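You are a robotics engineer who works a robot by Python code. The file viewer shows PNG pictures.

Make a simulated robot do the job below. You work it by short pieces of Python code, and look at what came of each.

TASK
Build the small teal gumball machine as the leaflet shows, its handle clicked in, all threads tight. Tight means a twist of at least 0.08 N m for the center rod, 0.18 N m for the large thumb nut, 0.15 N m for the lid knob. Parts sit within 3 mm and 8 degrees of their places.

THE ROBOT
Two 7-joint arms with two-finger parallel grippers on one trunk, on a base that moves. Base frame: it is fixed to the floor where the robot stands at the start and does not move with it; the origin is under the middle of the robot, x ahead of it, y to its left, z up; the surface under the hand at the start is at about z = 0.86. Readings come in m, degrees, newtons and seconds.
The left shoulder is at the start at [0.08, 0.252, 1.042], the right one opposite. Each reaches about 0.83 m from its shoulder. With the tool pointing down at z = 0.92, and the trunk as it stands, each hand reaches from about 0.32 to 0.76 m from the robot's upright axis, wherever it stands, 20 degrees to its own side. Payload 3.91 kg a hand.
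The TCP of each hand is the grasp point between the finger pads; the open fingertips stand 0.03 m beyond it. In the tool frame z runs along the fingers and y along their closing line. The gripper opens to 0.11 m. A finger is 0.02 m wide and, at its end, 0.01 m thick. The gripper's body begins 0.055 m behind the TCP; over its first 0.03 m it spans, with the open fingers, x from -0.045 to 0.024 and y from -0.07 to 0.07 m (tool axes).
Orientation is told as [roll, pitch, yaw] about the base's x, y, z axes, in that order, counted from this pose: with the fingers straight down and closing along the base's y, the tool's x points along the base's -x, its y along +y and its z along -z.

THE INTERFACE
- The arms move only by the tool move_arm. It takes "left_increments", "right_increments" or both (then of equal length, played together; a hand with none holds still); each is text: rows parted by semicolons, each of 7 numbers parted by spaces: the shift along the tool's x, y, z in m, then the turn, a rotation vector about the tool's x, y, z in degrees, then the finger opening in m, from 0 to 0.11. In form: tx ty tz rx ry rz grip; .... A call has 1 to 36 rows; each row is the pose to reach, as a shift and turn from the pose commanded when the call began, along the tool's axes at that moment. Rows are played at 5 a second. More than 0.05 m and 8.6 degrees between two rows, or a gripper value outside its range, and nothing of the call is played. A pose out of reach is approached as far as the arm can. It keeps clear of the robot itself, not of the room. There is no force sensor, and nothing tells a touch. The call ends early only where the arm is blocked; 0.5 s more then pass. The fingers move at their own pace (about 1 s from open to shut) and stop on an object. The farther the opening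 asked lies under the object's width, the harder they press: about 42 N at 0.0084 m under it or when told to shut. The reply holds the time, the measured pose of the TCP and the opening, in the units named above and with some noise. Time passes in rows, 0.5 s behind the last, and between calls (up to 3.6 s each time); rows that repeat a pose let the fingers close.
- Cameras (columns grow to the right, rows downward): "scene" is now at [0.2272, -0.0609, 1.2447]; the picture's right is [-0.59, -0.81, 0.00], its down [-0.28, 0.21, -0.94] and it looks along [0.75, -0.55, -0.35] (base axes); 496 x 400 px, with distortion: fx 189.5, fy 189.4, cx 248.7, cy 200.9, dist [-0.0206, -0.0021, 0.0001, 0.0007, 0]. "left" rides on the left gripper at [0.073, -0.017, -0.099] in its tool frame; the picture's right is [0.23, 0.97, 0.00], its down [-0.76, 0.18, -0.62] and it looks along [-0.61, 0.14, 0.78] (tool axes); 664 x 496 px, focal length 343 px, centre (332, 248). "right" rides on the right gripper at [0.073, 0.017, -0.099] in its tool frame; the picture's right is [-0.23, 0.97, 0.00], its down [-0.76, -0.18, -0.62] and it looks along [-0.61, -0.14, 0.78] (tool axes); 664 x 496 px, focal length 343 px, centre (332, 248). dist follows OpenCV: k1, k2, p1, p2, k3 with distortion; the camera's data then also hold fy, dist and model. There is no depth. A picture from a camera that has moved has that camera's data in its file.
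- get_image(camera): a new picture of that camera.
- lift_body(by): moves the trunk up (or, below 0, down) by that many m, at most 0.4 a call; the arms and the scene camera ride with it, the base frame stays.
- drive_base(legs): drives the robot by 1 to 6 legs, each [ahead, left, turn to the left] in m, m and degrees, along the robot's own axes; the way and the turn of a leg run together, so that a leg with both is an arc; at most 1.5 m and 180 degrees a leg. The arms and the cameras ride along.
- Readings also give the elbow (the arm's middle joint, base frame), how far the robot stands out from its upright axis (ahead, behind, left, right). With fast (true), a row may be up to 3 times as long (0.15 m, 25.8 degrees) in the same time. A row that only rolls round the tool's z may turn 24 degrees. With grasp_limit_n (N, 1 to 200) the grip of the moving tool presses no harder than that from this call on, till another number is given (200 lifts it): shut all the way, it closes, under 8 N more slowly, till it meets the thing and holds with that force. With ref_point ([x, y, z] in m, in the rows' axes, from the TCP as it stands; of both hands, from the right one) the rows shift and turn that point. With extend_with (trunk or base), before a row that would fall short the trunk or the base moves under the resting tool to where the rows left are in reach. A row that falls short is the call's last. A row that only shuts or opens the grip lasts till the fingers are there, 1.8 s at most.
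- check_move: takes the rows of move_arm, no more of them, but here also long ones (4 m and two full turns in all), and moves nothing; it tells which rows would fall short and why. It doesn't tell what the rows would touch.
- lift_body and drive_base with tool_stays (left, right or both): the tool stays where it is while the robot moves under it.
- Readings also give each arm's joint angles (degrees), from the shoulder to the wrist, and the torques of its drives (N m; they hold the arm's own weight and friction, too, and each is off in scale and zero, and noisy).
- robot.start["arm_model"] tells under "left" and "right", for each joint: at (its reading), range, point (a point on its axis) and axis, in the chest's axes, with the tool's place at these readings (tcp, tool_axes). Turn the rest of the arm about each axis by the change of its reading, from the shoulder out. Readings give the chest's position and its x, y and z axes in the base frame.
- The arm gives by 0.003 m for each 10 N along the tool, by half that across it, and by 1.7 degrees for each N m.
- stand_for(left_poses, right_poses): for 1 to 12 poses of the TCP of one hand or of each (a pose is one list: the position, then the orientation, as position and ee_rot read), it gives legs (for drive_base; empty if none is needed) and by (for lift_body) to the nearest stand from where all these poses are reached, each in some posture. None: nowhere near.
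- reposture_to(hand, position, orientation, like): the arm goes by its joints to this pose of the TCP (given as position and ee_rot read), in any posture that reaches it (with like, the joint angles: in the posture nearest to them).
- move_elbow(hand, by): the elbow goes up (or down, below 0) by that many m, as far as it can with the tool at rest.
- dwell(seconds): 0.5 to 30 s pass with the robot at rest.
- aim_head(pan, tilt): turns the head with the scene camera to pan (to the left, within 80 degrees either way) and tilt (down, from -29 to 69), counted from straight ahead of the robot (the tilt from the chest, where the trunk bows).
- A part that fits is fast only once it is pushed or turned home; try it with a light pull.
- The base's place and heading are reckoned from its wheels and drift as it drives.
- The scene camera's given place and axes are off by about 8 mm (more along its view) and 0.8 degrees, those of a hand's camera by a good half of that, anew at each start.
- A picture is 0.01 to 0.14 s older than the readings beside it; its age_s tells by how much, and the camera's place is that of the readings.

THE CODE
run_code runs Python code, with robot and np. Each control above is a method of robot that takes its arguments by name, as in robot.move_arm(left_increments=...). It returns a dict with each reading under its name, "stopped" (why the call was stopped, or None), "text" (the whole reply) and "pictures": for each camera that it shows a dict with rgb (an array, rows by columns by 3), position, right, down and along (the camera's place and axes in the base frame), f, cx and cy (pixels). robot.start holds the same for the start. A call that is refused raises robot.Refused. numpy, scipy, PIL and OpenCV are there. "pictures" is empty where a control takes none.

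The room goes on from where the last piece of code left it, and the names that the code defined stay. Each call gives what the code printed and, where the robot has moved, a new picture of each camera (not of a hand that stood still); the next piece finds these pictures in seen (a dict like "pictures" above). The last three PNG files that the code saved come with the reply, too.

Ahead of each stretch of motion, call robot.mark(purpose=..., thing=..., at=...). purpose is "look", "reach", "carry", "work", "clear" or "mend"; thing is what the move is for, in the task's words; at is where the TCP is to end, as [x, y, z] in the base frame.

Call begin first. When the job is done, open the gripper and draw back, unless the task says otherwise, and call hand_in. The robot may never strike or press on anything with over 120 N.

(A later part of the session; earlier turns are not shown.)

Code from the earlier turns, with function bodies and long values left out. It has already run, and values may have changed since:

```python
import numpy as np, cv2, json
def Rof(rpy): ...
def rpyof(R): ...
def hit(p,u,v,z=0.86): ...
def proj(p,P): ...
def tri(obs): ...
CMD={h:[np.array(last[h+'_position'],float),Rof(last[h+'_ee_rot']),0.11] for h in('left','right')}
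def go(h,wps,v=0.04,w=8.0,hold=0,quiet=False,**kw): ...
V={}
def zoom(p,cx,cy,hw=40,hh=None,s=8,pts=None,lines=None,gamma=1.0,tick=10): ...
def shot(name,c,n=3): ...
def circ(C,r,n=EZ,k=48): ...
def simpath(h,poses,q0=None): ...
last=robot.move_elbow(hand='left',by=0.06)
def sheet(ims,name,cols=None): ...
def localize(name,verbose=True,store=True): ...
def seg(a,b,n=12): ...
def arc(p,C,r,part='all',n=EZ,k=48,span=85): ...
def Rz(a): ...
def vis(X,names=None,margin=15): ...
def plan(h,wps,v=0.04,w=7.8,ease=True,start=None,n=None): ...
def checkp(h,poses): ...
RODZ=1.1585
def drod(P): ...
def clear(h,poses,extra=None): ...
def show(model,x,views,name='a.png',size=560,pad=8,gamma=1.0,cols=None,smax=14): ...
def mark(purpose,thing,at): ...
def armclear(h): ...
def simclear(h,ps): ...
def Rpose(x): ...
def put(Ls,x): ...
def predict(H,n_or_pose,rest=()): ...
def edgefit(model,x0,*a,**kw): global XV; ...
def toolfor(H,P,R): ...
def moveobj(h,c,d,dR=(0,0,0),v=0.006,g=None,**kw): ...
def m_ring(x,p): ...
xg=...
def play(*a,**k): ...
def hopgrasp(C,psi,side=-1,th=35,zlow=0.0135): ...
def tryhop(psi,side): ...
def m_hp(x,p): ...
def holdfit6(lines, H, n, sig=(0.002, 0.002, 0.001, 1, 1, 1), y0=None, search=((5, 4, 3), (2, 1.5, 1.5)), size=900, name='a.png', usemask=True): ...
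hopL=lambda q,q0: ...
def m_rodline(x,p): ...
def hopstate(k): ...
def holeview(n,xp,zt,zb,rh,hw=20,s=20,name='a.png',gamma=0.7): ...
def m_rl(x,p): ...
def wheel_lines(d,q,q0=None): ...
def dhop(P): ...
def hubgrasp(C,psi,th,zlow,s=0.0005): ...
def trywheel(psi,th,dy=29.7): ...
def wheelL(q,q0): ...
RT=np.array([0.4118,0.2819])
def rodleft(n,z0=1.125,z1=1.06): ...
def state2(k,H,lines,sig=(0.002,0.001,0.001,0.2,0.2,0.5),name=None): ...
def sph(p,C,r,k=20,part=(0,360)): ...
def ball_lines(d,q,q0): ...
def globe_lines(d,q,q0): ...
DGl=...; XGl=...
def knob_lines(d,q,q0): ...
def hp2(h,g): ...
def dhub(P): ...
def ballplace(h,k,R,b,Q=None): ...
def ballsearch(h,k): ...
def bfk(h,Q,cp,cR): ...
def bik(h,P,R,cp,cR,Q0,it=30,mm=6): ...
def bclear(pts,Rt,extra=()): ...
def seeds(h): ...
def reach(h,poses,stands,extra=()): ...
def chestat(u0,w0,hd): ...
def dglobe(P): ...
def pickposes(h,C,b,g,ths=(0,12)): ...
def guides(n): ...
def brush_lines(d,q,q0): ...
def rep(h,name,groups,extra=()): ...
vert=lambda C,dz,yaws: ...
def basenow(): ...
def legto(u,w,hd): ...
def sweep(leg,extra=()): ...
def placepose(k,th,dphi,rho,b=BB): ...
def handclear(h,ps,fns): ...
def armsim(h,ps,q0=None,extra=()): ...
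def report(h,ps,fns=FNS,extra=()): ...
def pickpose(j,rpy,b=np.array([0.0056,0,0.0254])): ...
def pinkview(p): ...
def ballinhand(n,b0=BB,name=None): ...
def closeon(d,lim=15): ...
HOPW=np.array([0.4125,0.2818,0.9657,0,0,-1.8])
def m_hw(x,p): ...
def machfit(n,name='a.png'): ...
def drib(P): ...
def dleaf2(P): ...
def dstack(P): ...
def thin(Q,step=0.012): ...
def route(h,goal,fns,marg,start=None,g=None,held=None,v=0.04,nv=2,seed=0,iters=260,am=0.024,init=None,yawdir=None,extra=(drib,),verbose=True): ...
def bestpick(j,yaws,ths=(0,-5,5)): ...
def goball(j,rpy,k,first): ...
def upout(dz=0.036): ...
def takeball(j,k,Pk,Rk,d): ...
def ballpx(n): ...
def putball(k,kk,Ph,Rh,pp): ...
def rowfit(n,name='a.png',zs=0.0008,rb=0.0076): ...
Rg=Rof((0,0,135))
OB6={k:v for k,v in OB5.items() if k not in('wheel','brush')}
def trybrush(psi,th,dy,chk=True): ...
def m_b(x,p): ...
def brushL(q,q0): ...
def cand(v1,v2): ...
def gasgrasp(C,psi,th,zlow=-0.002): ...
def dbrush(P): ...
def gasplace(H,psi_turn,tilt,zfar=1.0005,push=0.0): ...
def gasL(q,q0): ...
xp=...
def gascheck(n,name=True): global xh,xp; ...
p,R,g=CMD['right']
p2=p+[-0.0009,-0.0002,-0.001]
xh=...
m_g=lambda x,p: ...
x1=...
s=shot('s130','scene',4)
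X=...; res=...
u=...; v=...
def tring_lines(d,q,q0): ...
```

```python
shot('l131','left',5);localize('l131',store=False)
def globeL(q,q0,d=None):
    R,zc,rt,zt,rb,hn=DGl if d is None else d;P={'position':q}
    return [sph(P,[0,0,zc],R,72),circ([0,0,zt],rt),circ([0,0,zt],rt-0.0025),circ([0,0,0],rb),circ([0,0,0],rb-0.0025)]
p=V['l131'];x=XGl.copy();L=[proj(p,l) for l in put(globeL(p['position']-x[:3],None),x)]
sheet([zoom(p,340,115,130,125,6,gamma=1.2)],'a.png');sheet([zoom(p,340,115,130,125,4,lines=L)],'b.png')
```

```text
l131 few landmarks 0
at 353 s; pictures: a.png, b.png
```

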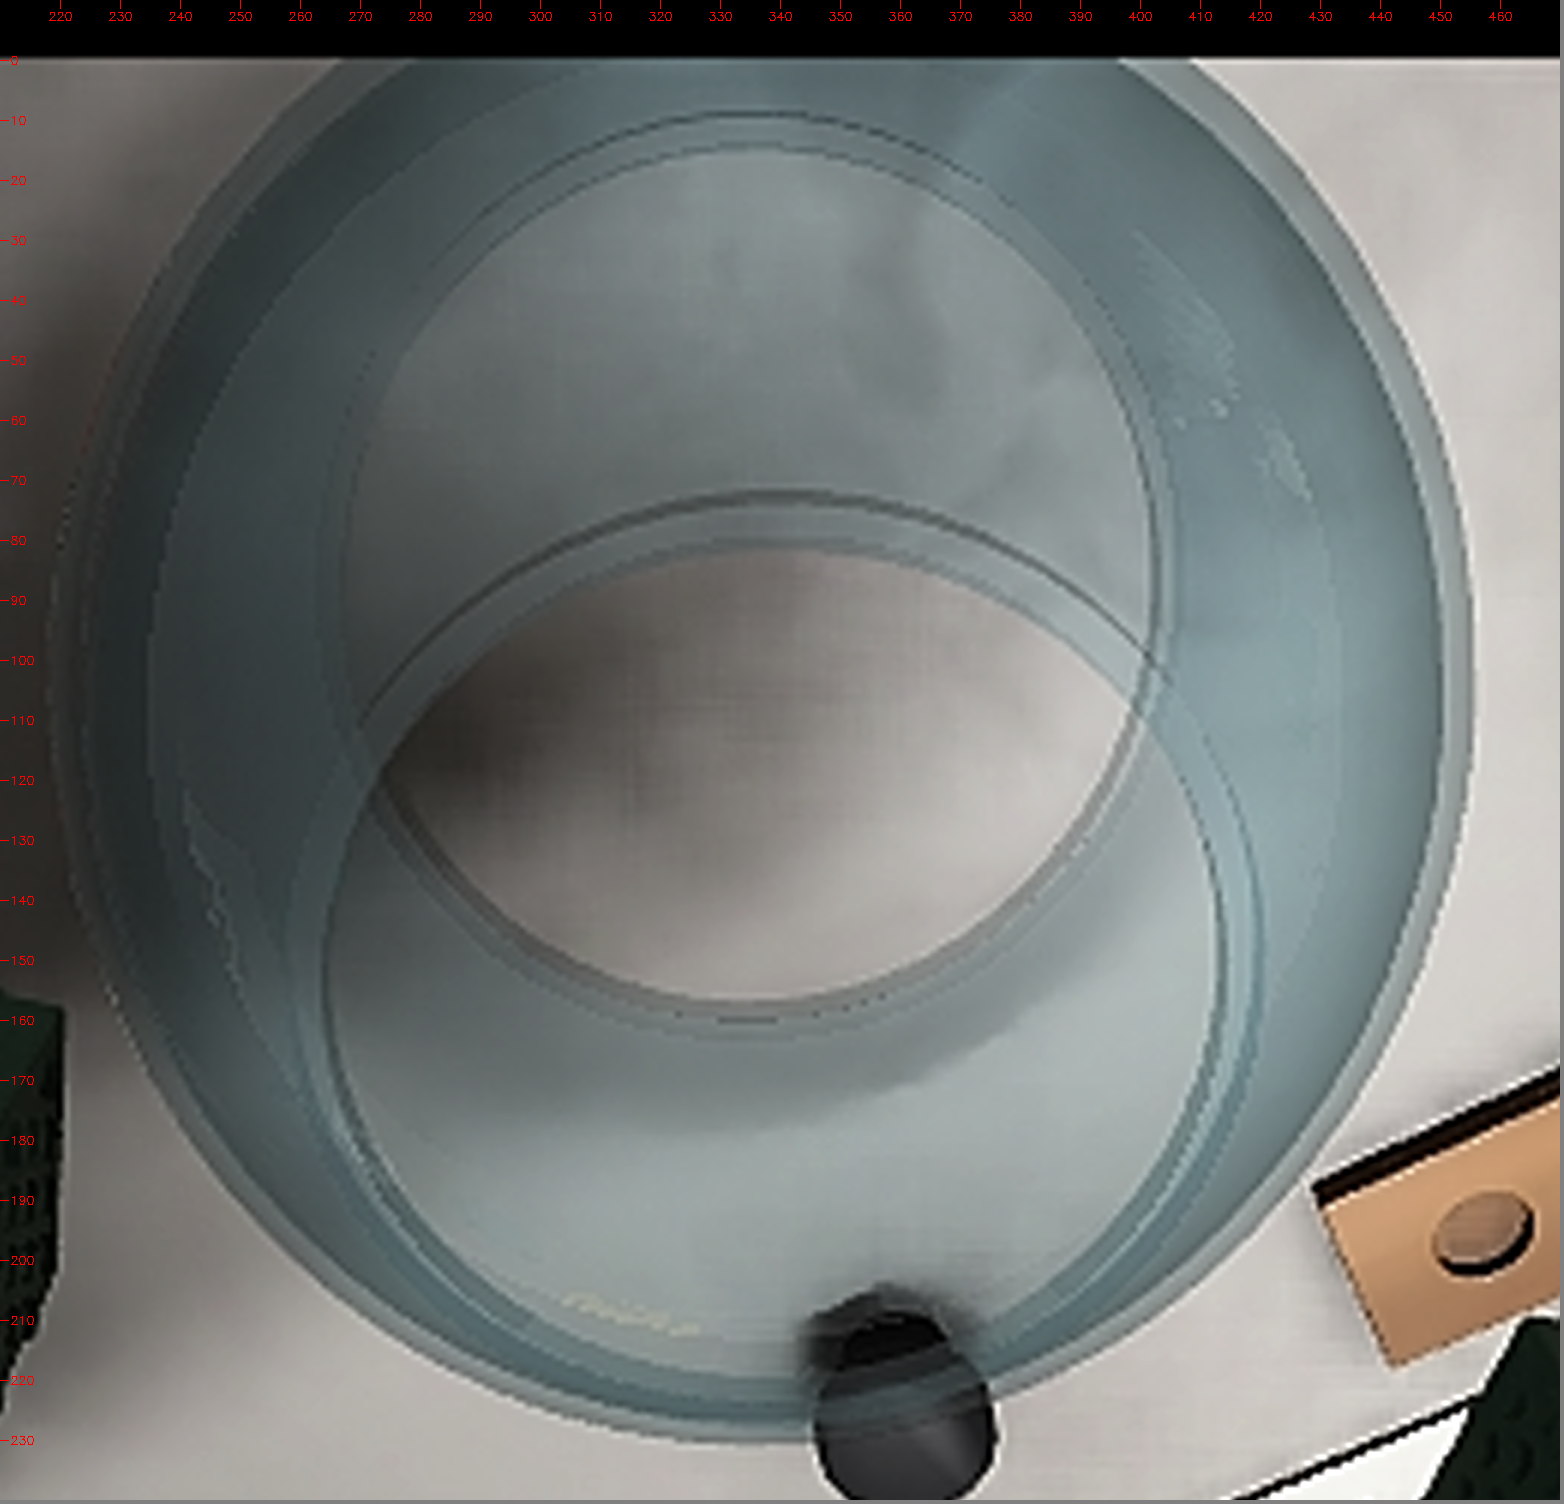

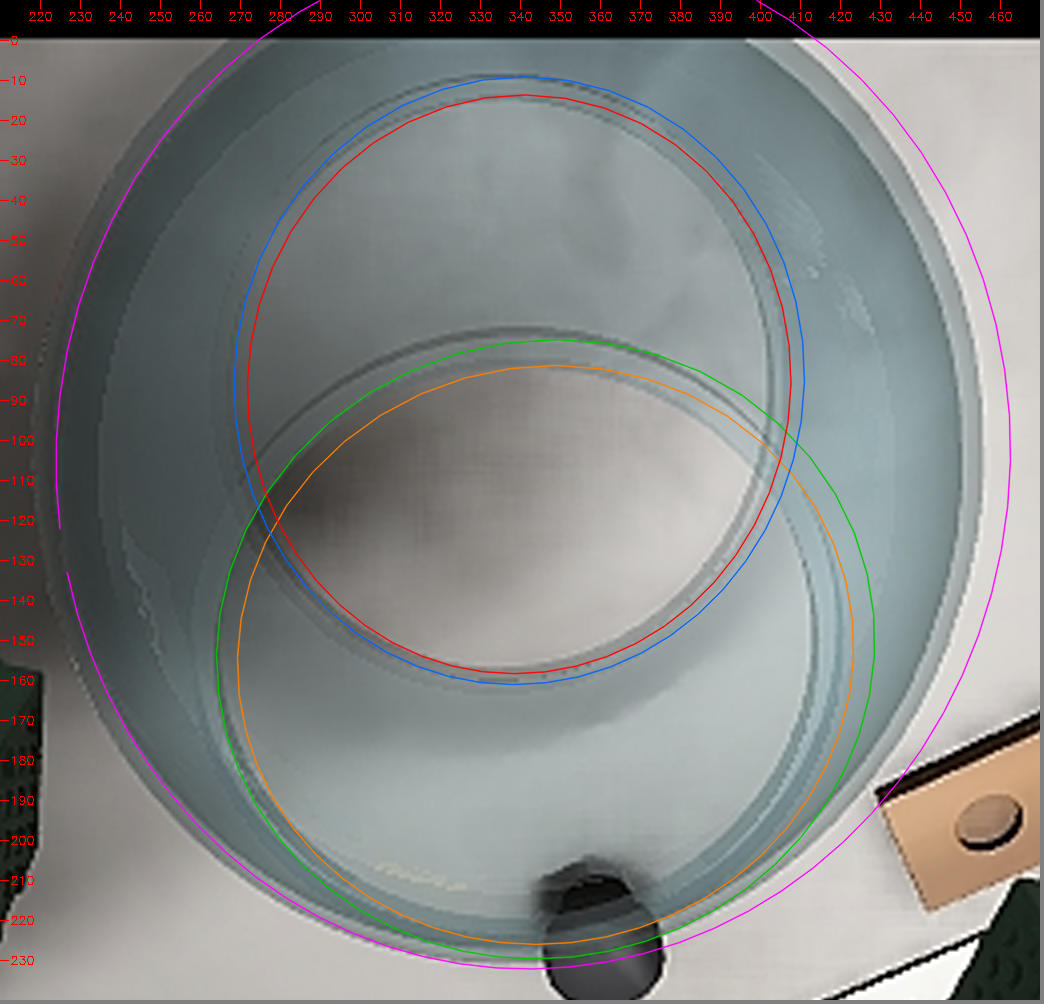

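```python
def glines(d,q,q0):
    R,zc,rt,ri,zt,rb,rbi,zj=d;P={'position':q};c=lambda z:np.array([0,0,z])
    return [sph(P,c(zc),R,72),arc(P,c(zt),ri,'near',span=60,k=48),arc(P,c(zt),rt,'far',span=110,k=48),arc(P,c(zj),rt,'near',span=35,k=48),arc(P,c(0),rbi,'far',span=80,k=48),arc(P,c(0.005),rbi,'near',span=60,k=48)]
def m_gl(x,p):return put(glines(x[6:],Rpose(x).T@(p['position']-x[:3]),None),x[:6])
x=np.r_[XGl[:3]+[0.0027,0.0024,0],0,0,0,0.0718,0.0547,0.040,0.0368,0.1189,0.0538,0.0508,0.114]
x=edgefit(lambda x,p:m_gl(x,p)[:1],x,['l131'],[0.002,0.002,1e-4,.01,.01,.01,1e-4,1e-4]+[1e-5]*6,search=(3,2,1.5))
x=edgefit(m_gl,x,['l131'],[0.001,0.001,1e-4,.01,.01,.01,5e-4,5e-4,5e-4,1e-3,2e-3,1e-5,1e-3,2e-3],search=(1.5,1.5,1.2))
show(m_gl,x,['l131'],size=1400);XG2=x.copy()
vv=vis(np.array([0.66,0.53,0.975]));print([(float(a),b,c) for a,b,c in vv if c>70][:30])
```

```text
fit [ 0.6623  0.5313  0.8599 -0.     -0.     -0.      0.0716  0.0546  0.04    0.0368  0.1189  0.0538  0.0508  0.114 ] +- [0.0001 0.0001 0.0001 0.01   0.01   0.01   0.0001 0.0001 0.     0.     0.     0.     0.     0.    ] n 49 / 72 med 0.14
fit [ 0.6622  0.5312  0.8599  0.0001 -0.0001 -0.      0.0715  0.0545  0.0399  0.0368  0.1184  0.0538  0.0504  0.1147] +- [0.0001 0.0001 0.0001 0.0099 0.01   0.01   0.0001 0.0003 0.0002 0.0001 0.0004 0.     0.0001 0.001 ] n 115 / 163 med 0.11
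[(0.38, 'l29', 73), (0.48, 'l104b', 78), (0.48, 'r24', 90), (0.49, 'l104', 75), (0.49, 'l105a', 74), (0.51, 'L3', 81), (0.51, 'l47', 79), (0.53, 'l51', 78), (0.53, 'r26', 88), (0.55, 'L1', 73)]
at 353 s; pictures: a.png
```

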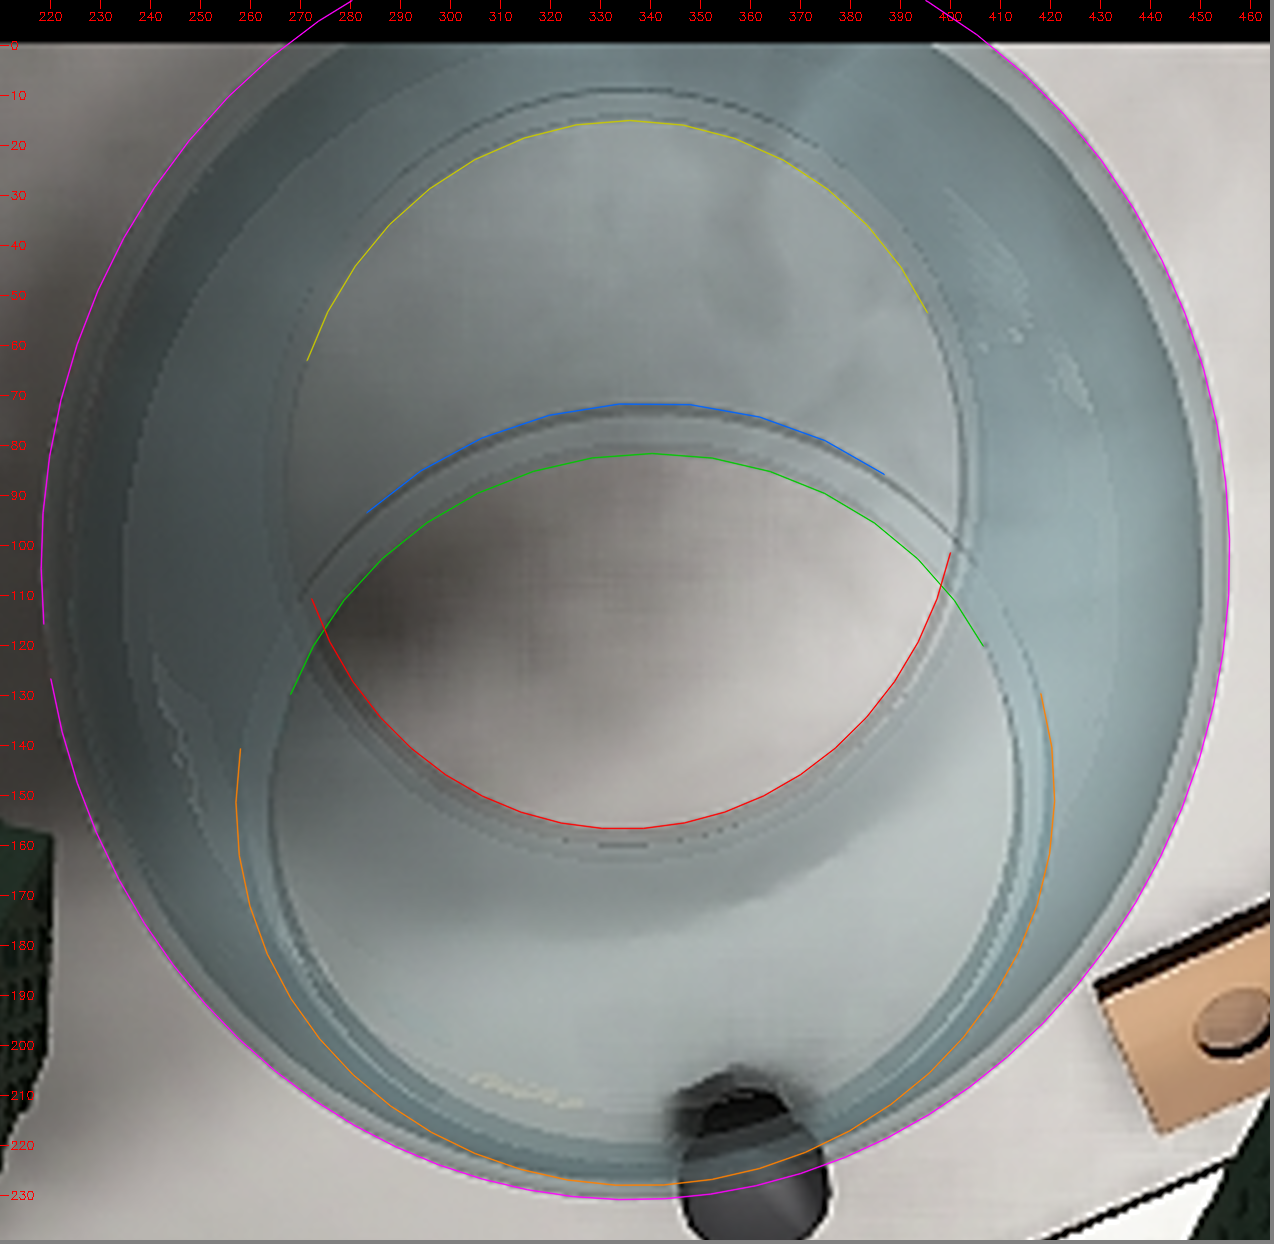

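```python
XT=np.array([0.3332,-0.1545,0.8815,0,0,-3.0]);DT=np.array([0.047,0.032,0.0115,0.0047,0.004,0.003,0.006])
RT_=Rof((0,0,270));PT=np.r_[XT[:2],XT[2]+0.022]
p,R,g=CMD['right']
pr=plan('right',[(p+[0.004,-0.05,0.012],None,0.025,0.03),((0.43,0.08,1.06),Rof((4,22,277)),0.05),(PT+[0.005,0.02,0.075],RT_,0.108),(PT+[0,0,0.04],RT_,0.108,0.02)],v=0.04)
OB6['hop']=dstack;clear('right',pr,OB6);r_=checkp('right',pr+[(PT,RT_,0.108)]);simclear('right',pr)
if 'every row' in r_['text']:
    mark('reach','top ring',PT+[0,0,0.04]);play(right=pr);shot('r132','right');localize('r132',store=False)
    p=V['r132'];u,v=proj(p,XT[:3])[0];L=[proj(p,l) for l in put(tring_lines(DT,None,None),XT)];sheet([zoom(p,u,v,110,110,4,lines=L)],'a.png')
```

```text
right clearances {'rod-finger': (0.0316, 0), 'hop-finger': (0.0218, 0), 'tring-finger': (0.0276, 14), 'brush-finger': (0.0331, 0)}
right 16 rows: every row is in reach
right sim min leaf/rod [0.218 0.074] end [0.4   0.308] q [ 102.   71. -114.   97.  -92.   69.  -88.] elbow [ 0.05 -0.13  1.25]
right W pos [ 0.3334 -0.1529  0.9463] rot [  0.4   0.5 -90. ] grip 0.1073 | err mm [0.2 1.6 2.8] deg [ 0.5  -0.4  -0.01]
   q [101.0, 71.3, -112.4, 97.7, -91.9, 69.2, -88.5] tau [18.13, 0.16, 6.79, 2.75, -0.01, -0.12, 0.01] elbow [ 0.038 -0.133  1.245]
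t 356.3 stopped None {"right joints allow a turn about the tool's z of": [260.0, -80.0]} chest [0.142 0.439 1.255] base [0.2846, 0.3554, -45.2]
r132 few landmarks 0
at 356 s; pictures: scene, right, a.png
```

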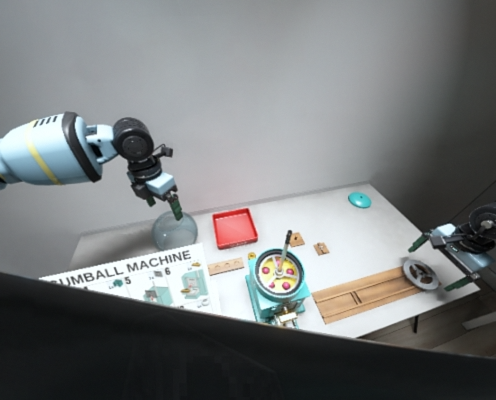

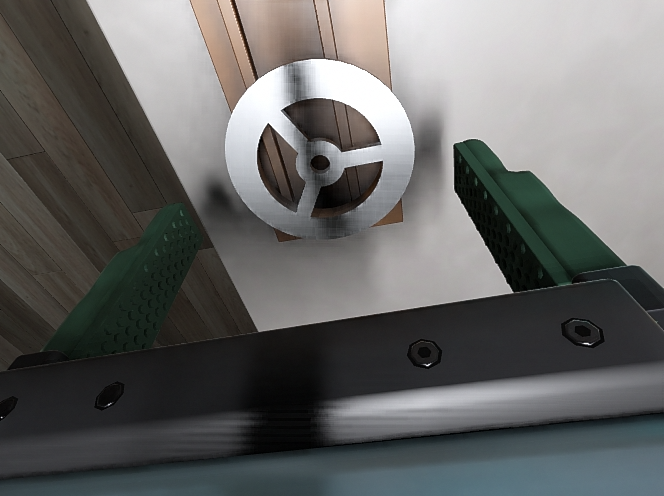

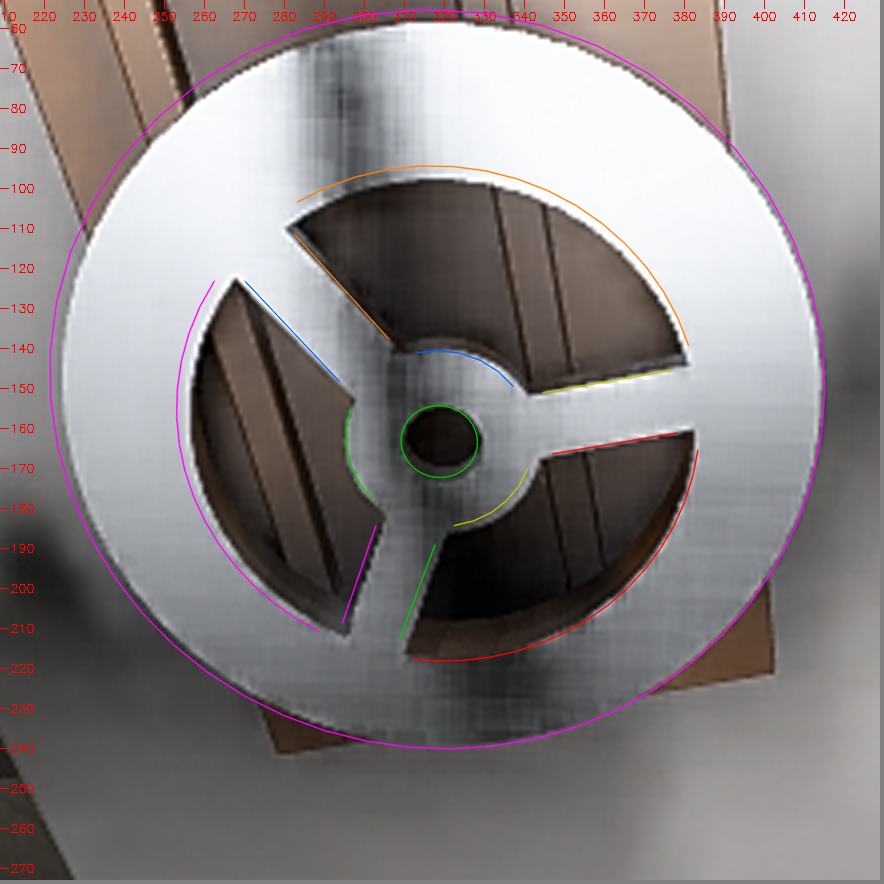

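```python
DG2=XG2[6:].copy()
def globeL(q,q0):return glines(DG2,q,q0)
HGl0=(Rg.T@np.array([0,0,-0.1443]),Rg.T)
Pt=np.array([0.6602,0.5304,1.0043+0.002])
pl=plan('left',[(Pt+[0,0,0.008],Rg,0.096,0.018),(Pt,Rg,0.094,0.005)]);report('left',pl,[dleaf2,drod],(drib,))
mark('reach','globe',Pt);play(left=pl)
shot('l133','left',5);G=holdfit6(lambda q,q0:globeL(q,q0)[:1],HGl0,'l133',sig=(0.002,0.002,0.002,0.01,0.01,0.001),name=None,search=((8,6,4),(2,1.5)))
G=holdfit6(globeL,G,'l133',sig=(0.001,0.001,0.001,0.3,0.3,0.001),search=((2,1.5,1.2),),size=1300);print('globe rel. to nominal, W mm',(Rg@(G[0]-HGl0[0])*1e3).round(1),'neck centre',(Rg@(G[0]+G[1]@[0,0,0.1143]-[0,0,0.03])*1e3).round(1))
```

```text
left hand min [0.126 0.278] at [0 0] | arm 0.054 at 4 err 0.0 margin [68. 82. 49. 34. 74. 30. 23.] q [  98.   59.  -98.  110.   86.  -81. -149.]
left 5 rows: every row is in reach
left W pos [0.663  0.5284 1.0057] rot [  0.1  -0.3 135. ] grip 0.0961 | err mm [ 2.8 -2.  -0.6] deg [ 0.14  0.28 -0.01]
   q [97.4, 58.2, -97.7, 108.9, 86.3, -81.8, -148.9] tau [14.69, 0.79, 8.29, 0.82, 0.02, -0.06, 0.02] elbow [0.559 0.815 1.243]
t 357.8 stopped None {"left joints allow a turn about the tool's z of": [20.0, -320.0]} chest [0.142 0.439 1.255] base [0.2846, 0.3554, -45.2]
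fit [-0.0002  0.0001  0.     -0.     -0.     -0.    ] +- [0.0001 0.0001 0.0001 0.01   0.01   0.001 ] n 50 / 72 med 0.13
shift in tool mm [-0.2  0.1 -0. ] turn in tool deg [0. 0. 0.]
fit [ 0.0001 -0.0001 -0.     -0.1385 -0.1867 -0.    ] +- [0.0001 0.0001 0.0001 0.0529 0.0449 0.001 ] n 122 / 163 med 0.11
shift in tool mm [ 0.2 -0.   0. ] turn in tool deg [0.03 0.23 0.  ]
globe rel. to nominal, W mm [-0.1 -0.  -0. ] neck centre [-0.5  0.3 -0. ]
at 358 s; pictures: scene, left, a.png
```

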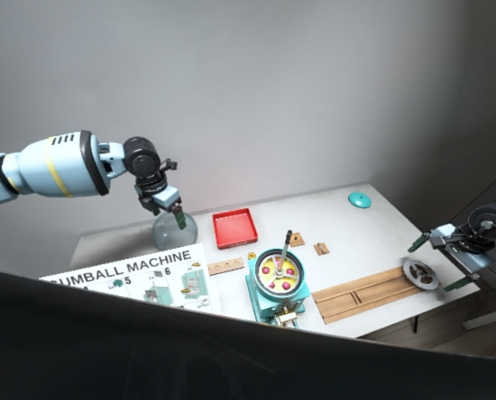

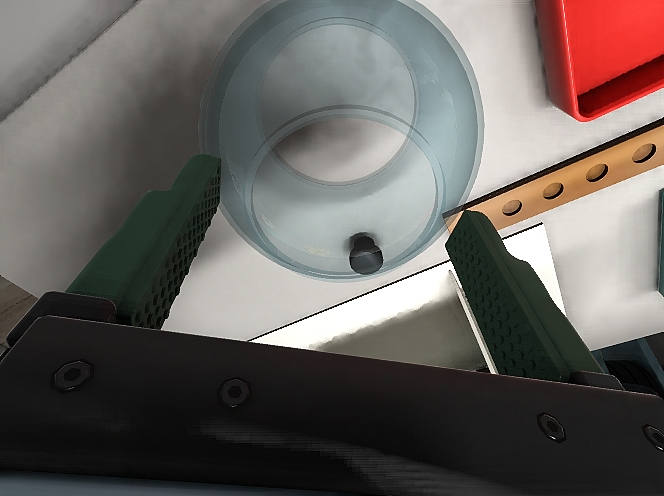

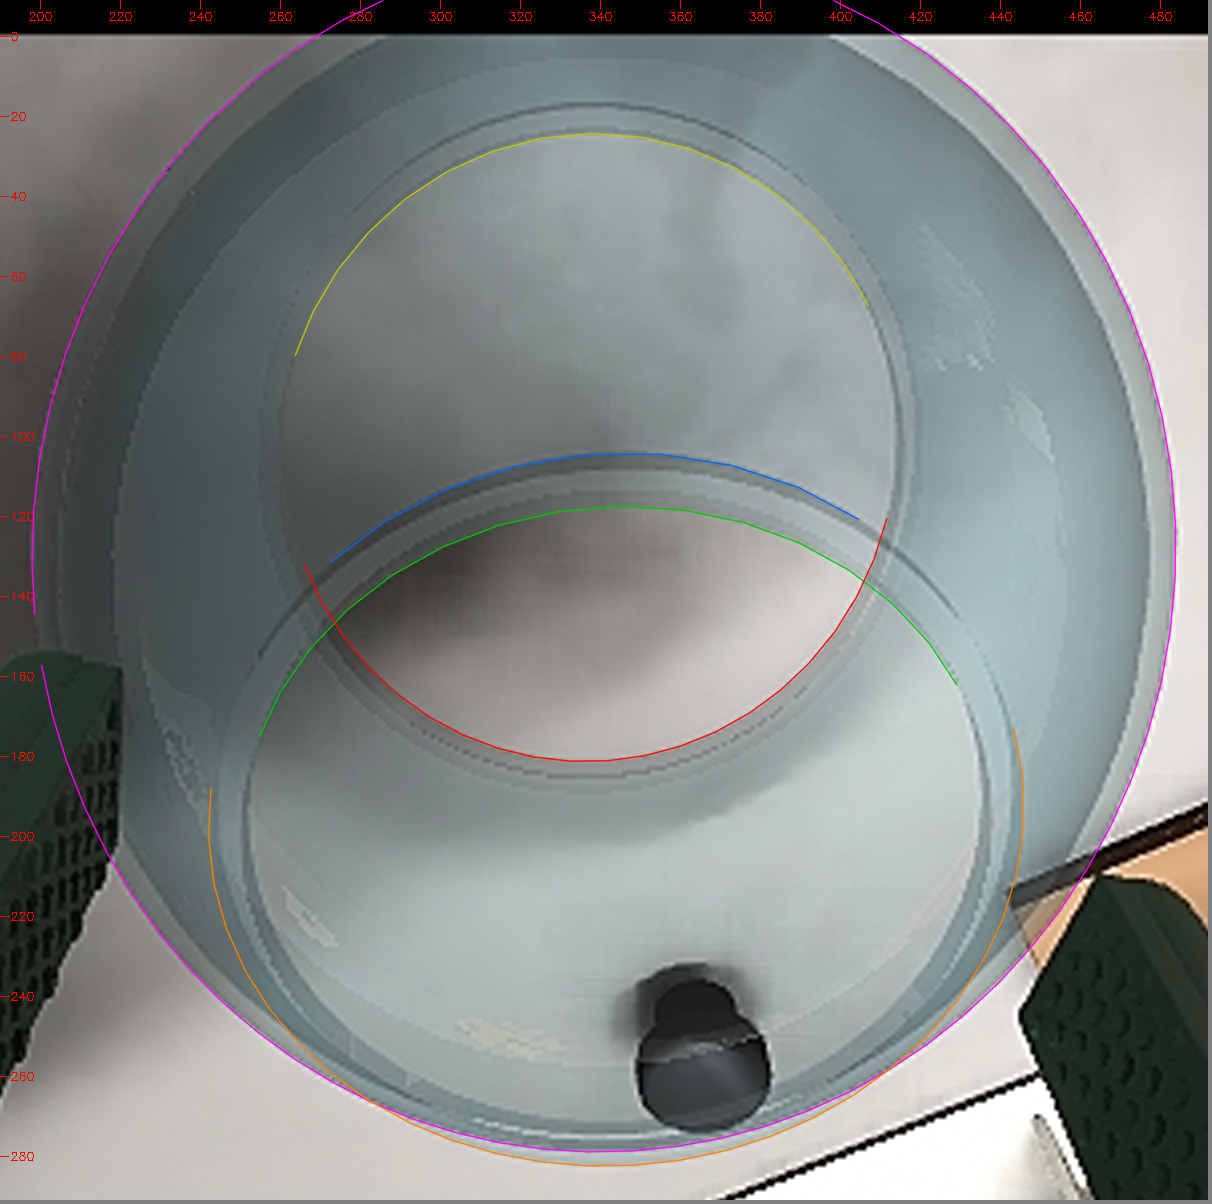

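```python
p,R,g=CMD['left'];p2=p+[-0.0003,0.0002,-0.0006]
play(left=[(p2,R,0.088),(p2,R,0.085),(p2,R,0.06),(p2,R,0.06)],grasp_limit_n=60)
shot('l134','left',4);HGl=holdfit6(globeL,G,'l134',sig=(0.001,0.001,0.001,0.5,0.5,0.001),search=((3,2),(2,1.5,1.2)),name=None);print(HGl[0])
if 0.075<last['left_grip_width']<0.0815:
    mark('carry','globe',[*RT,1.0045+0.1443])
    go('left',[(p2+[0,0,0.006],None,None,0.003),(p2+[0,0,0.012],None,None,0.004)],hold=2)
    shot('l135','left',4);G=holdfit6(globeL,HGl,'l135',sig=(0.002,0.002,0.003,1,1,0.001),search=((4,3,2),(2,1.5,1.2)),size=1000)
```

```text
left W pos [0.6603 0.5297 1.0044] rot [ -0.2   0.1 135. ] grip 0.0794 | err mm [ 0.4 -0.9 -1.3] deg [ 0.07 -0.21 -0.01]
   q [97.3, 58.5, -97.7, 109.6, 85.7, -81.4, -148.5] tau [14.29, 0.95, 8.13, 0.85, 0.09, -0.04, 0.05] elbow [0.556 0.815 1.243]
t 359.4 stopped None {"left joints allow a turn about the tool's z of": [20.0, -320.0]} chest [0.142 0.439 1.255] base [0.2846, 0.3554, -45.2]
fit [ 0.0002  0.      0.001   0.2139  0.3731 -0.    ] +- [0.0001 0.0001 0.0001 0.0556 0.0487 0.001 ] n 108 / 163 med 0.12
shift in tool mm [ 0.1 -0.1 -1. ] turn in tool deg [-0.11 -0.42  0.  ]
[ 0.0001 -0.      0.1433]
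left W pos [0.6606 0.5298 1.0165] rot [ -0.3   0.  135. ] grip 0.0794 | err mm [ 0.7 -0.8 -1.2] deg [ 0.21 -0.21 -0.01]
   q [98.3, 58.7, -96.9, 109.9, 86.7, -82.9, -148.6] tau [15.07, 0.48, 8.88, 0.39, 0.01, 0.01, 0.01] elbow [0.557 0.813 1.245]
t 360.9 stopped None {"left joints allow a turn about the tool's z of": [20.0, -320.0]} chest [0.142 0.439 1.255] base [0.2846, 0.3554, -45.2]
fit [ 0.      0.     -0.     -0.0007 -0.0097  0.    ] +- [0.0001 0.0001 0.0001 0.0564 0.0485 0.001 ] n 109 / 163 med 0.12
shift in tool mm [ 0. -0.  0.] turn in tool deg [0.01 0.01 0.  ]
at 361 s; pictures: scene, left, a.png
```

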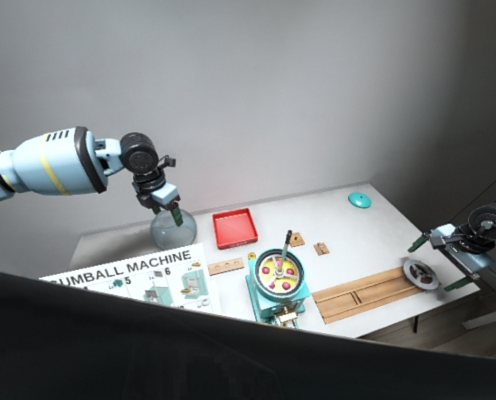

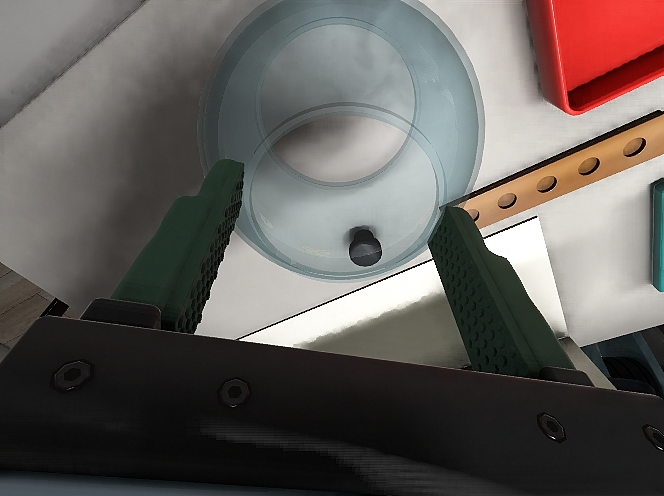

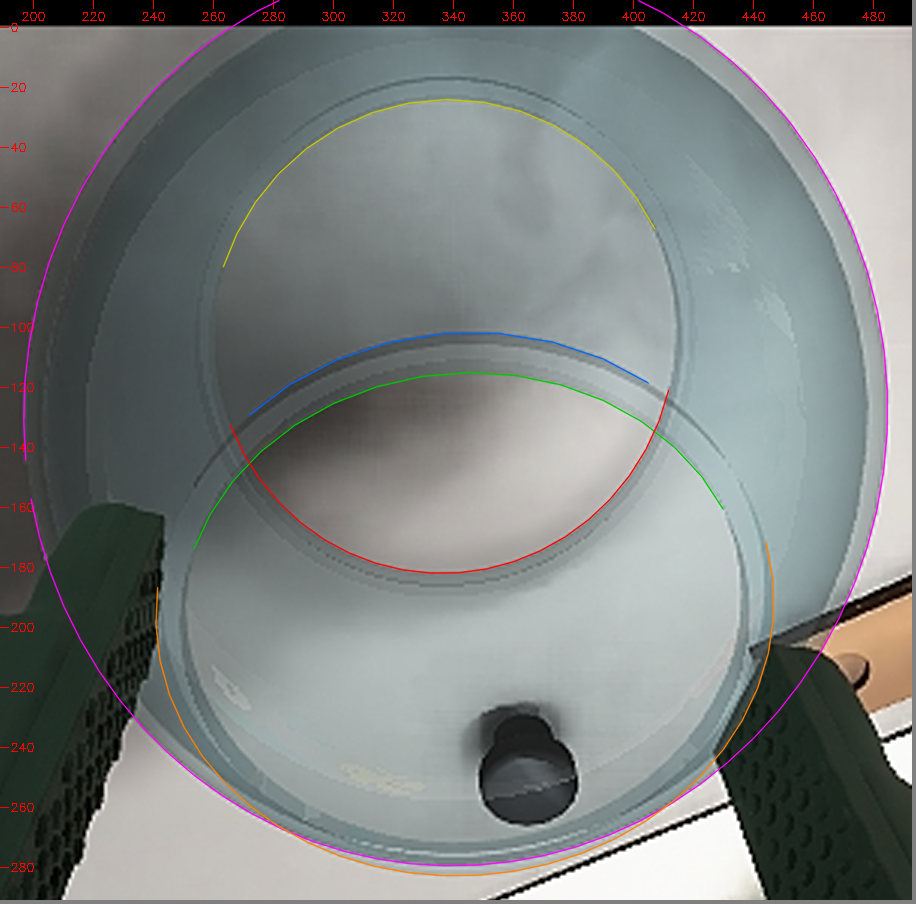

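```python
HGl=G;p,R,g=CMD['left']
Pa,Ra=toolfor(HGl,[*HOPW[:2],RODZ+0.016],np.eye(3));Pe,_=toolfor(HGl,[*HOPW[:2],1.0045],np.eye(3));print(Pa,rpyof(Ra))
gp=np.vstack([np.c_[r_*np.cos(np.linspace(0,6.28,40)),r_*np.sin(np.linspace(0,6.28,40)),np.full(40,z_)] for r_,z_ in[(0.05,0),(0.054,0),(0.06,0.015),(0.067,0.03),(0.072,0.055),(0.066,0.083),(0.054,0.1),(0.037,0.118)]])@HGl[1].T+HGl[0]
pl=plan('left',[(p+[-0.003,-0.004,0.04],None,None,0.015),((0.61,0.46,1.2),None,None),((0.54,0.385,1.305),Ra,None),(Pa+[0.07,0.06,0.003],Ra,None),(Pa+[0.01,0.01,0],Ra,None,0.022),(Pa+[0,0,-0.015],Ra,None,0.014),(Pe+[0,0,0.045],Ra,None,0.022),(Pe+[0,0,0.022],Ra,None,0.012)],v=0.027)
print(len(pl),[round(float(min(drod(gp@b.T+a).min(),dleaf2(gp@b.T+a).min())),3) for a,b,c in pl]);report('left',pl+[(Pe,Ra,0.06)],[dleaf2,drod],(drib,))
Q=np.array([a[0] for a in simpath('left',pl)]);print(Q[::3].round(0))
```

```text
[0.412  0.282  1.3178] [ -0.0722   0.1778 135.    ]
30 [0.118, 0.121, 0.124, 0.124, 0.123, 0.123, 0.116, 0.102, 0.09, 0.075, 0.065, 0.056, 0.053, 0.052, 0.053, 0.052, 0.05, 0.03, 0.015, 0.017, 0.033, 0.041, 0.045, 0.045, 0.045, 0.045, 0.038, 0.033, 0.032, 0.032]
left hand min [0.106 0.026] at [30 27] | arm 0.056 at 0 err 0.0 margin [39. 32. 51. 32. 41.  8. 24.] q [ 118.   10.  -92.  111.  108.  -84. -100.]
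left 31 rows: every row is in reach
[[  99.   59.  -96.  110.   88.  -84. -148.]
 [ 104.   58.  -94.  112.   93.  -90. -146.]
 [ 111.   52.  -90.  112.  100.  -96. -140.]
 [ 117.   45.  -86.  109.  108. -102. -134.]
 [ 123.   36.  -83.  105.  114. -105. -127.]
 [ 128.   26.  -81.  100.  120. -106. -120.]
 [ 130.   17.  -80.   98.  123. -103. -112.]
 [ 131.   10.  -80.   97.  123. -100. -107.]
 [ 126.   10.  -84.  103.  118.  -94. -104.]
 [ 121.   10.  -89.  109.  112.  -88. -102.]]
at 361 s; pictures: scene
```

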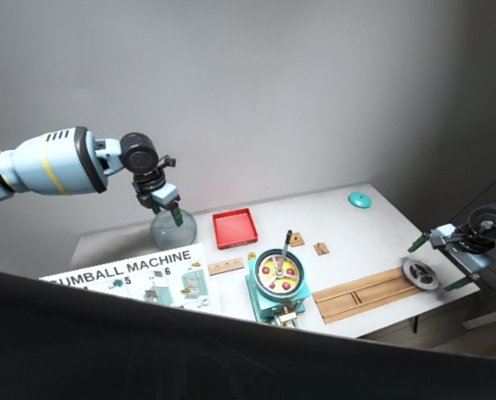

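```python
play(left=pl);armclear('left')
def globecheck(n,size=1200):
    global xp,xh,G
    shot(n,'left',5);localize(n,store=False)
    G=holdfit6(lambda q,q0:globeL(q,q0)[:4],HGl,n,sig=(0.0005,0.0005,0.0005,0.2,0.2,0.001),name=None,search=((1.5,1.5,1.2),));xp=predict(HGl,n);print(predict(G,n),xp)
    xh=np.array([0.412,0.2822,0.9655,0,0,-1.9])
    for s in((4,3,2),(2,1.5,1.5)):xh=edgefit(m_hp,xh,[n],[0.0015,0.0015,0.0007,0.1,0.1,0.5],search=s,verbose=s[0]==2)
    print('off mm',((xp[:2]-xh[:2])*1e3).round(1),'foot over seat mm',round((xp[2]-xh[2]-0.0388)*1e3,1))
    show(m_hp,xh,[n],size=size)
globecheck('l136')
```

```text
left W pos [0.4149 0.2817 1.1703] rot [  0.2   0.1 135. ] grip 0.0794 | err mm [ 2.9 -0.3  0.5] deg [-0.14  0.25 -0.01]
   q [121.8, 10.2, -91.7, 109.6, 111.3, -84.8, -101.8] tau [15.6, 3.06, 8.58, -2.48, -0.01, 0.01, 0.06] elbow [0.556 0.55  1.374]
t 367.2 stopped None {"left joints allow a turn about the tool's z of": [70.0, -220.0]} chest [0.143 0.439 1.255] base [0.2846, 0.3554, -45.2]
left arm: leaf 0.119 rod 0.091
l136 few landmarks 2
fit [ 0.0001 -0.     -0.0001 -0.0042 -0.0505  0.    ] +- [0.0001 0.0001 0.0001 0.0735 0.0676 0.001 ] n 79 / 126 med 0.16
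shift in tool mm [ 0.1 -0.1  0.1] turn in tool deg [0.03 0.04 0.  ]
[ 0.4149  0.2811  1.0269 -0.1416  0.197  -0.0128] [ 0.4148  0.2812  1.027  -0.1374  0.2475 -0.0128]
fit [ 0.4122  0.2839  0.9658  0.0606  0.0844 -1.9844] +- [0.0001 0.0001 0.0002 0.0896 0.0886 0.1135] n 174 / 265 med 0.31
off mm [ 2.6 -2.7] foot over seat mm 22.4
at 367 s; pictures: scene, left, a.png
```

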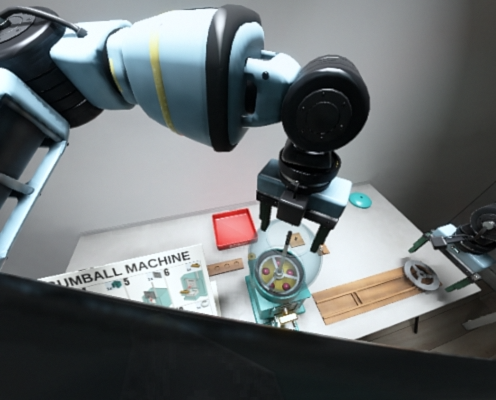

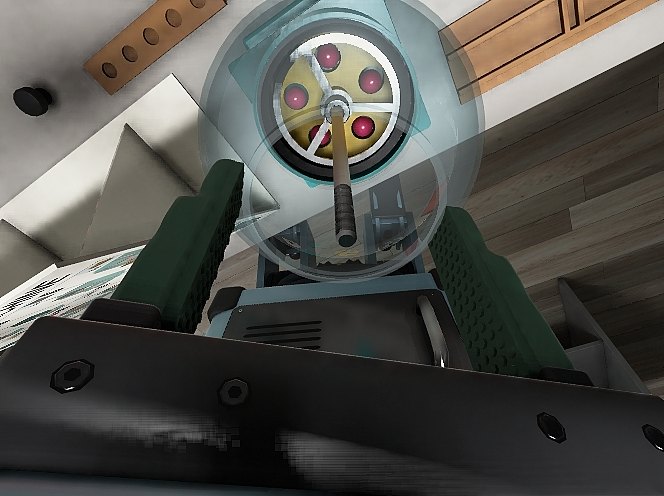

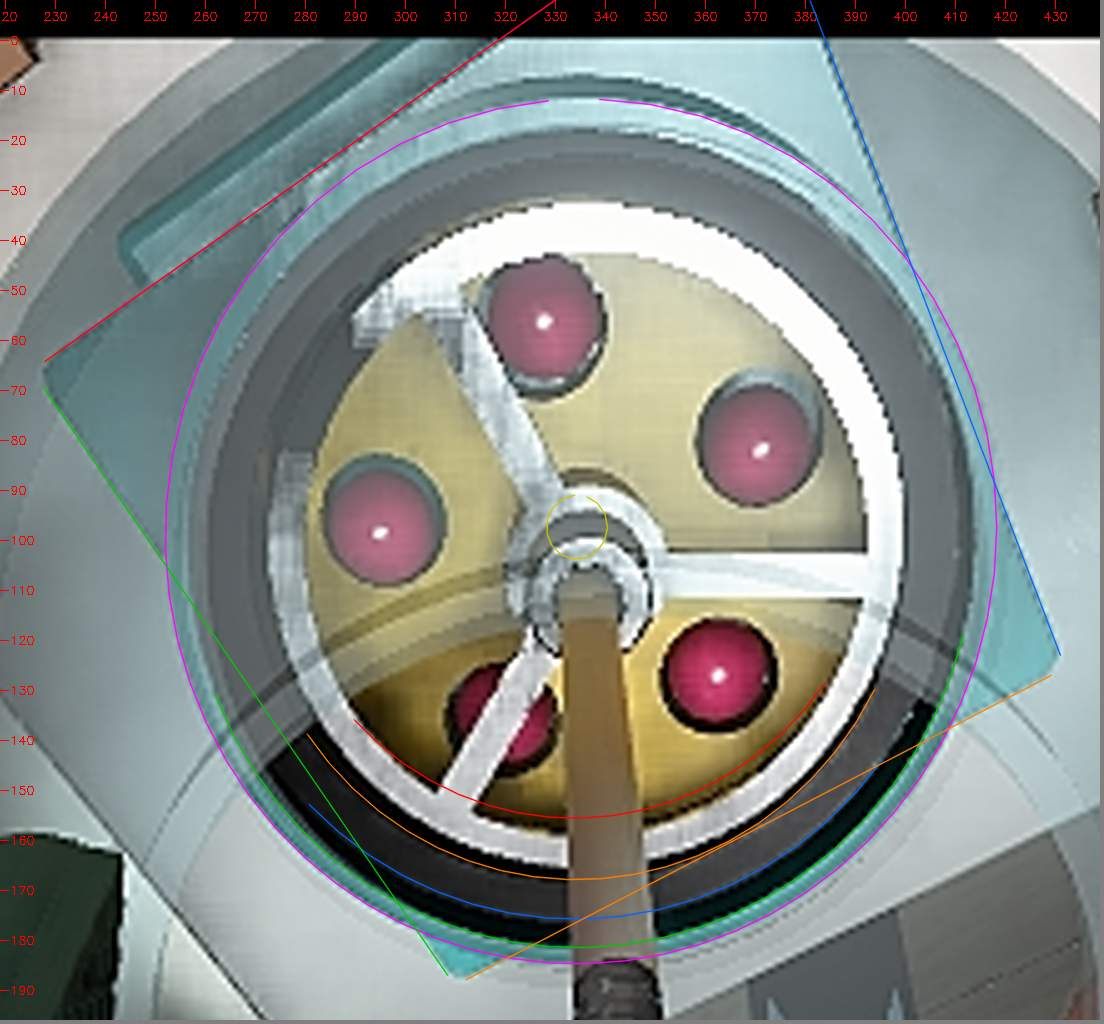

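```python
moveobj('left',xp[:3],[-0.0024,0.0025,-0.0133],dR=(0.1,-0.2,0),v=0.004);globecheck('l137',1000)
```

```text
left W pos [0.4134 0.2833 1.1567] rot [  0.2   0.2 135. ] grip 0.0794 | err mm [ 4.3 -0.9  0.2] deg [-0.31  0.38 -0.01]
   q [122.0, 10.2, -93.4, 111.2, 110.5, -82.7, -100.9] tau [15.02, 2.17, 8.34, -2.47, 0.01, -0.04, -0.03] elbow [0.558 0.546 1.376]
t 368.5 stopped None {"left joints allow a turn about the tool's z of": [70.0, -230.0]} chest [0.145 0.438 1.254] base [0.2846, 0.3554, -45.2]
l137 few landmarks 1
fit [ 0.0001 -0.     -0.     -0.0056 -0.0674 -0.    ] +- [0.0001 0.0001 0.0001 0.0772 0.069  0.001 ] n 78 / 126 med 0.14
shift in tool mm [ 0.1 -0.1  0. ] turn in tool deg [0.04 0.05 0.  ]
[ 0.4136  0.2826  1.0133 -0.2137  0.1094 -0.0129] [ 0.4135  0.2826  1.0134 -0.2081  0.1768 -0.0131]
fit [ 0.4133  0.2832  0.9657  0.1161  0.0805 -1.9277] +- [0.0001 0.0001 0.0002 0.0876 0.0864 0.1099] n 174 / 265 med 0.22
off mm [ 0.2 -0.7] foot over seat mm 8.9
at 369 s; pictures: scene, left, a.png
```

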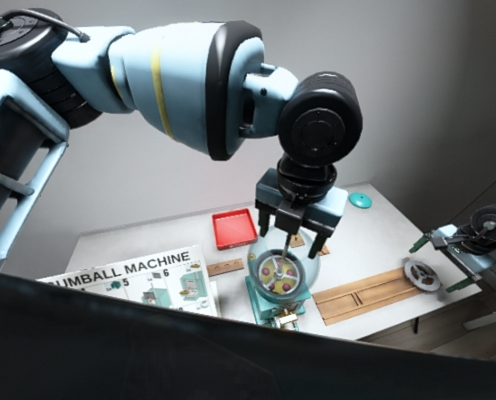

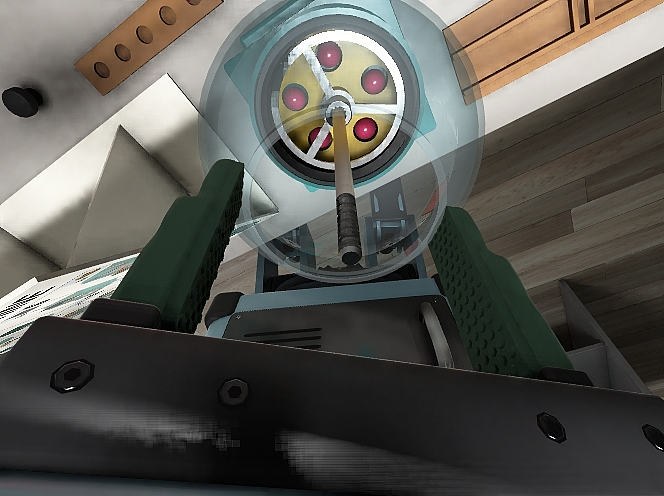

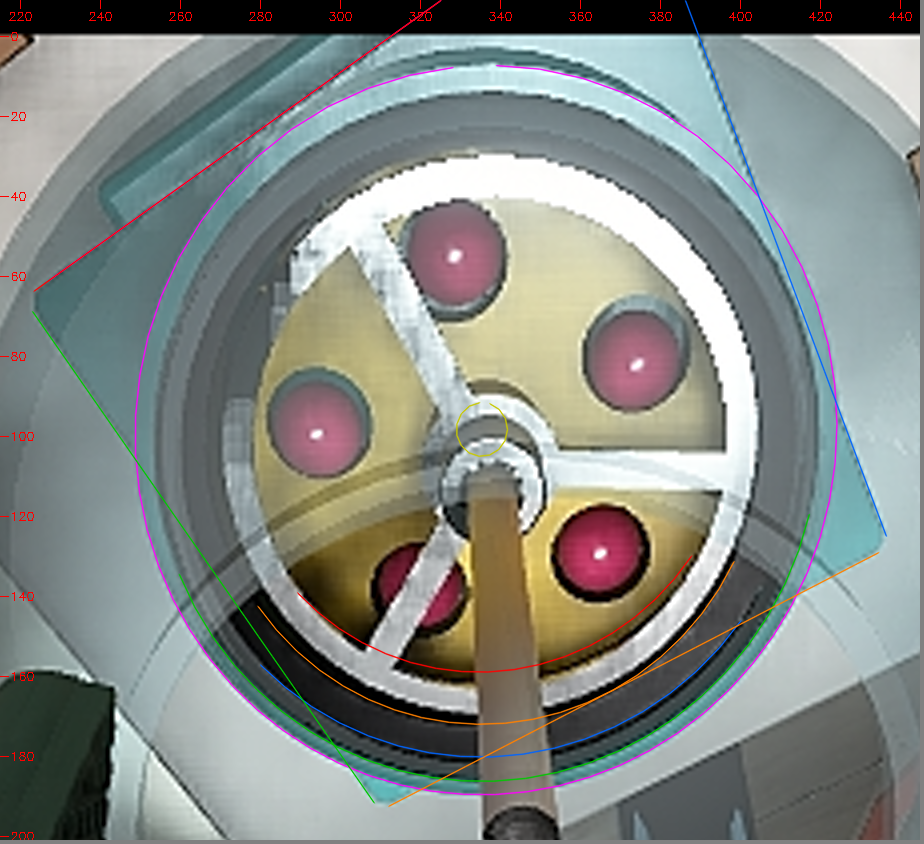

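```python
p,R,g=CMD['left']
go('left',[(p+[-0.0002,0.0006,-0.0015],None,None,0.0015),(p+[-0.0002,0.0006,-0.0092],None,None,0.002)]);globecheck('l138',1000)
```

```text
left W pos [0.4121 0.2826 1.1505] rot [  0.1   0.3 135. ] grip 0.0794 | err mm [ 3.2 -2.2  3.2] deg [-0.31  0.24 -0.01]
   q [121.4, 10.0, -93.9, 111.6, 109.5, -82.2, -100.4] tau [13.01, 1.83, 5.88, -1.61, 0.08, -0.43, -0.04] elbow [0.558 0.549 1.368]
t 370.0 stopped None {"left joints allow a turn about the tool's z of": [70.0, -230.0]} chest [0.145 0.438 1.254] base [0.2846, 0.3554, -45.2]
l138 few landmarks 1
fit [ 0.0002 -0.     -0.0001 -0.0175 -0.0948 -0.    ] +- [0.0001 0.0001 0.0001 0.075  0.0674 0.001 ] n 85 / 126 med 0.17
shift in tool mm [ 0.1 -0.1  0.1] turn in tool deg [0.05 0.08 0.  ]
[ 0.4127  0.2818  1.0071 -0.2257 -0.0595 -0.0127] [ 0.4125  0.2819  1.0072 -0.2082  0.0353 -0.0129]
fit [ 0.4125  0.2829  0.9663  0.0885  0.0941 -1.9821] +- [0.0001 0.0001 0.0002 0.0878 0.0854 0.1058] n 174 / 265 med 0.22
off mm [ 0. -1.] foot over seat mm 2.1
at 370 s; pictures: scene, left, a.png
```

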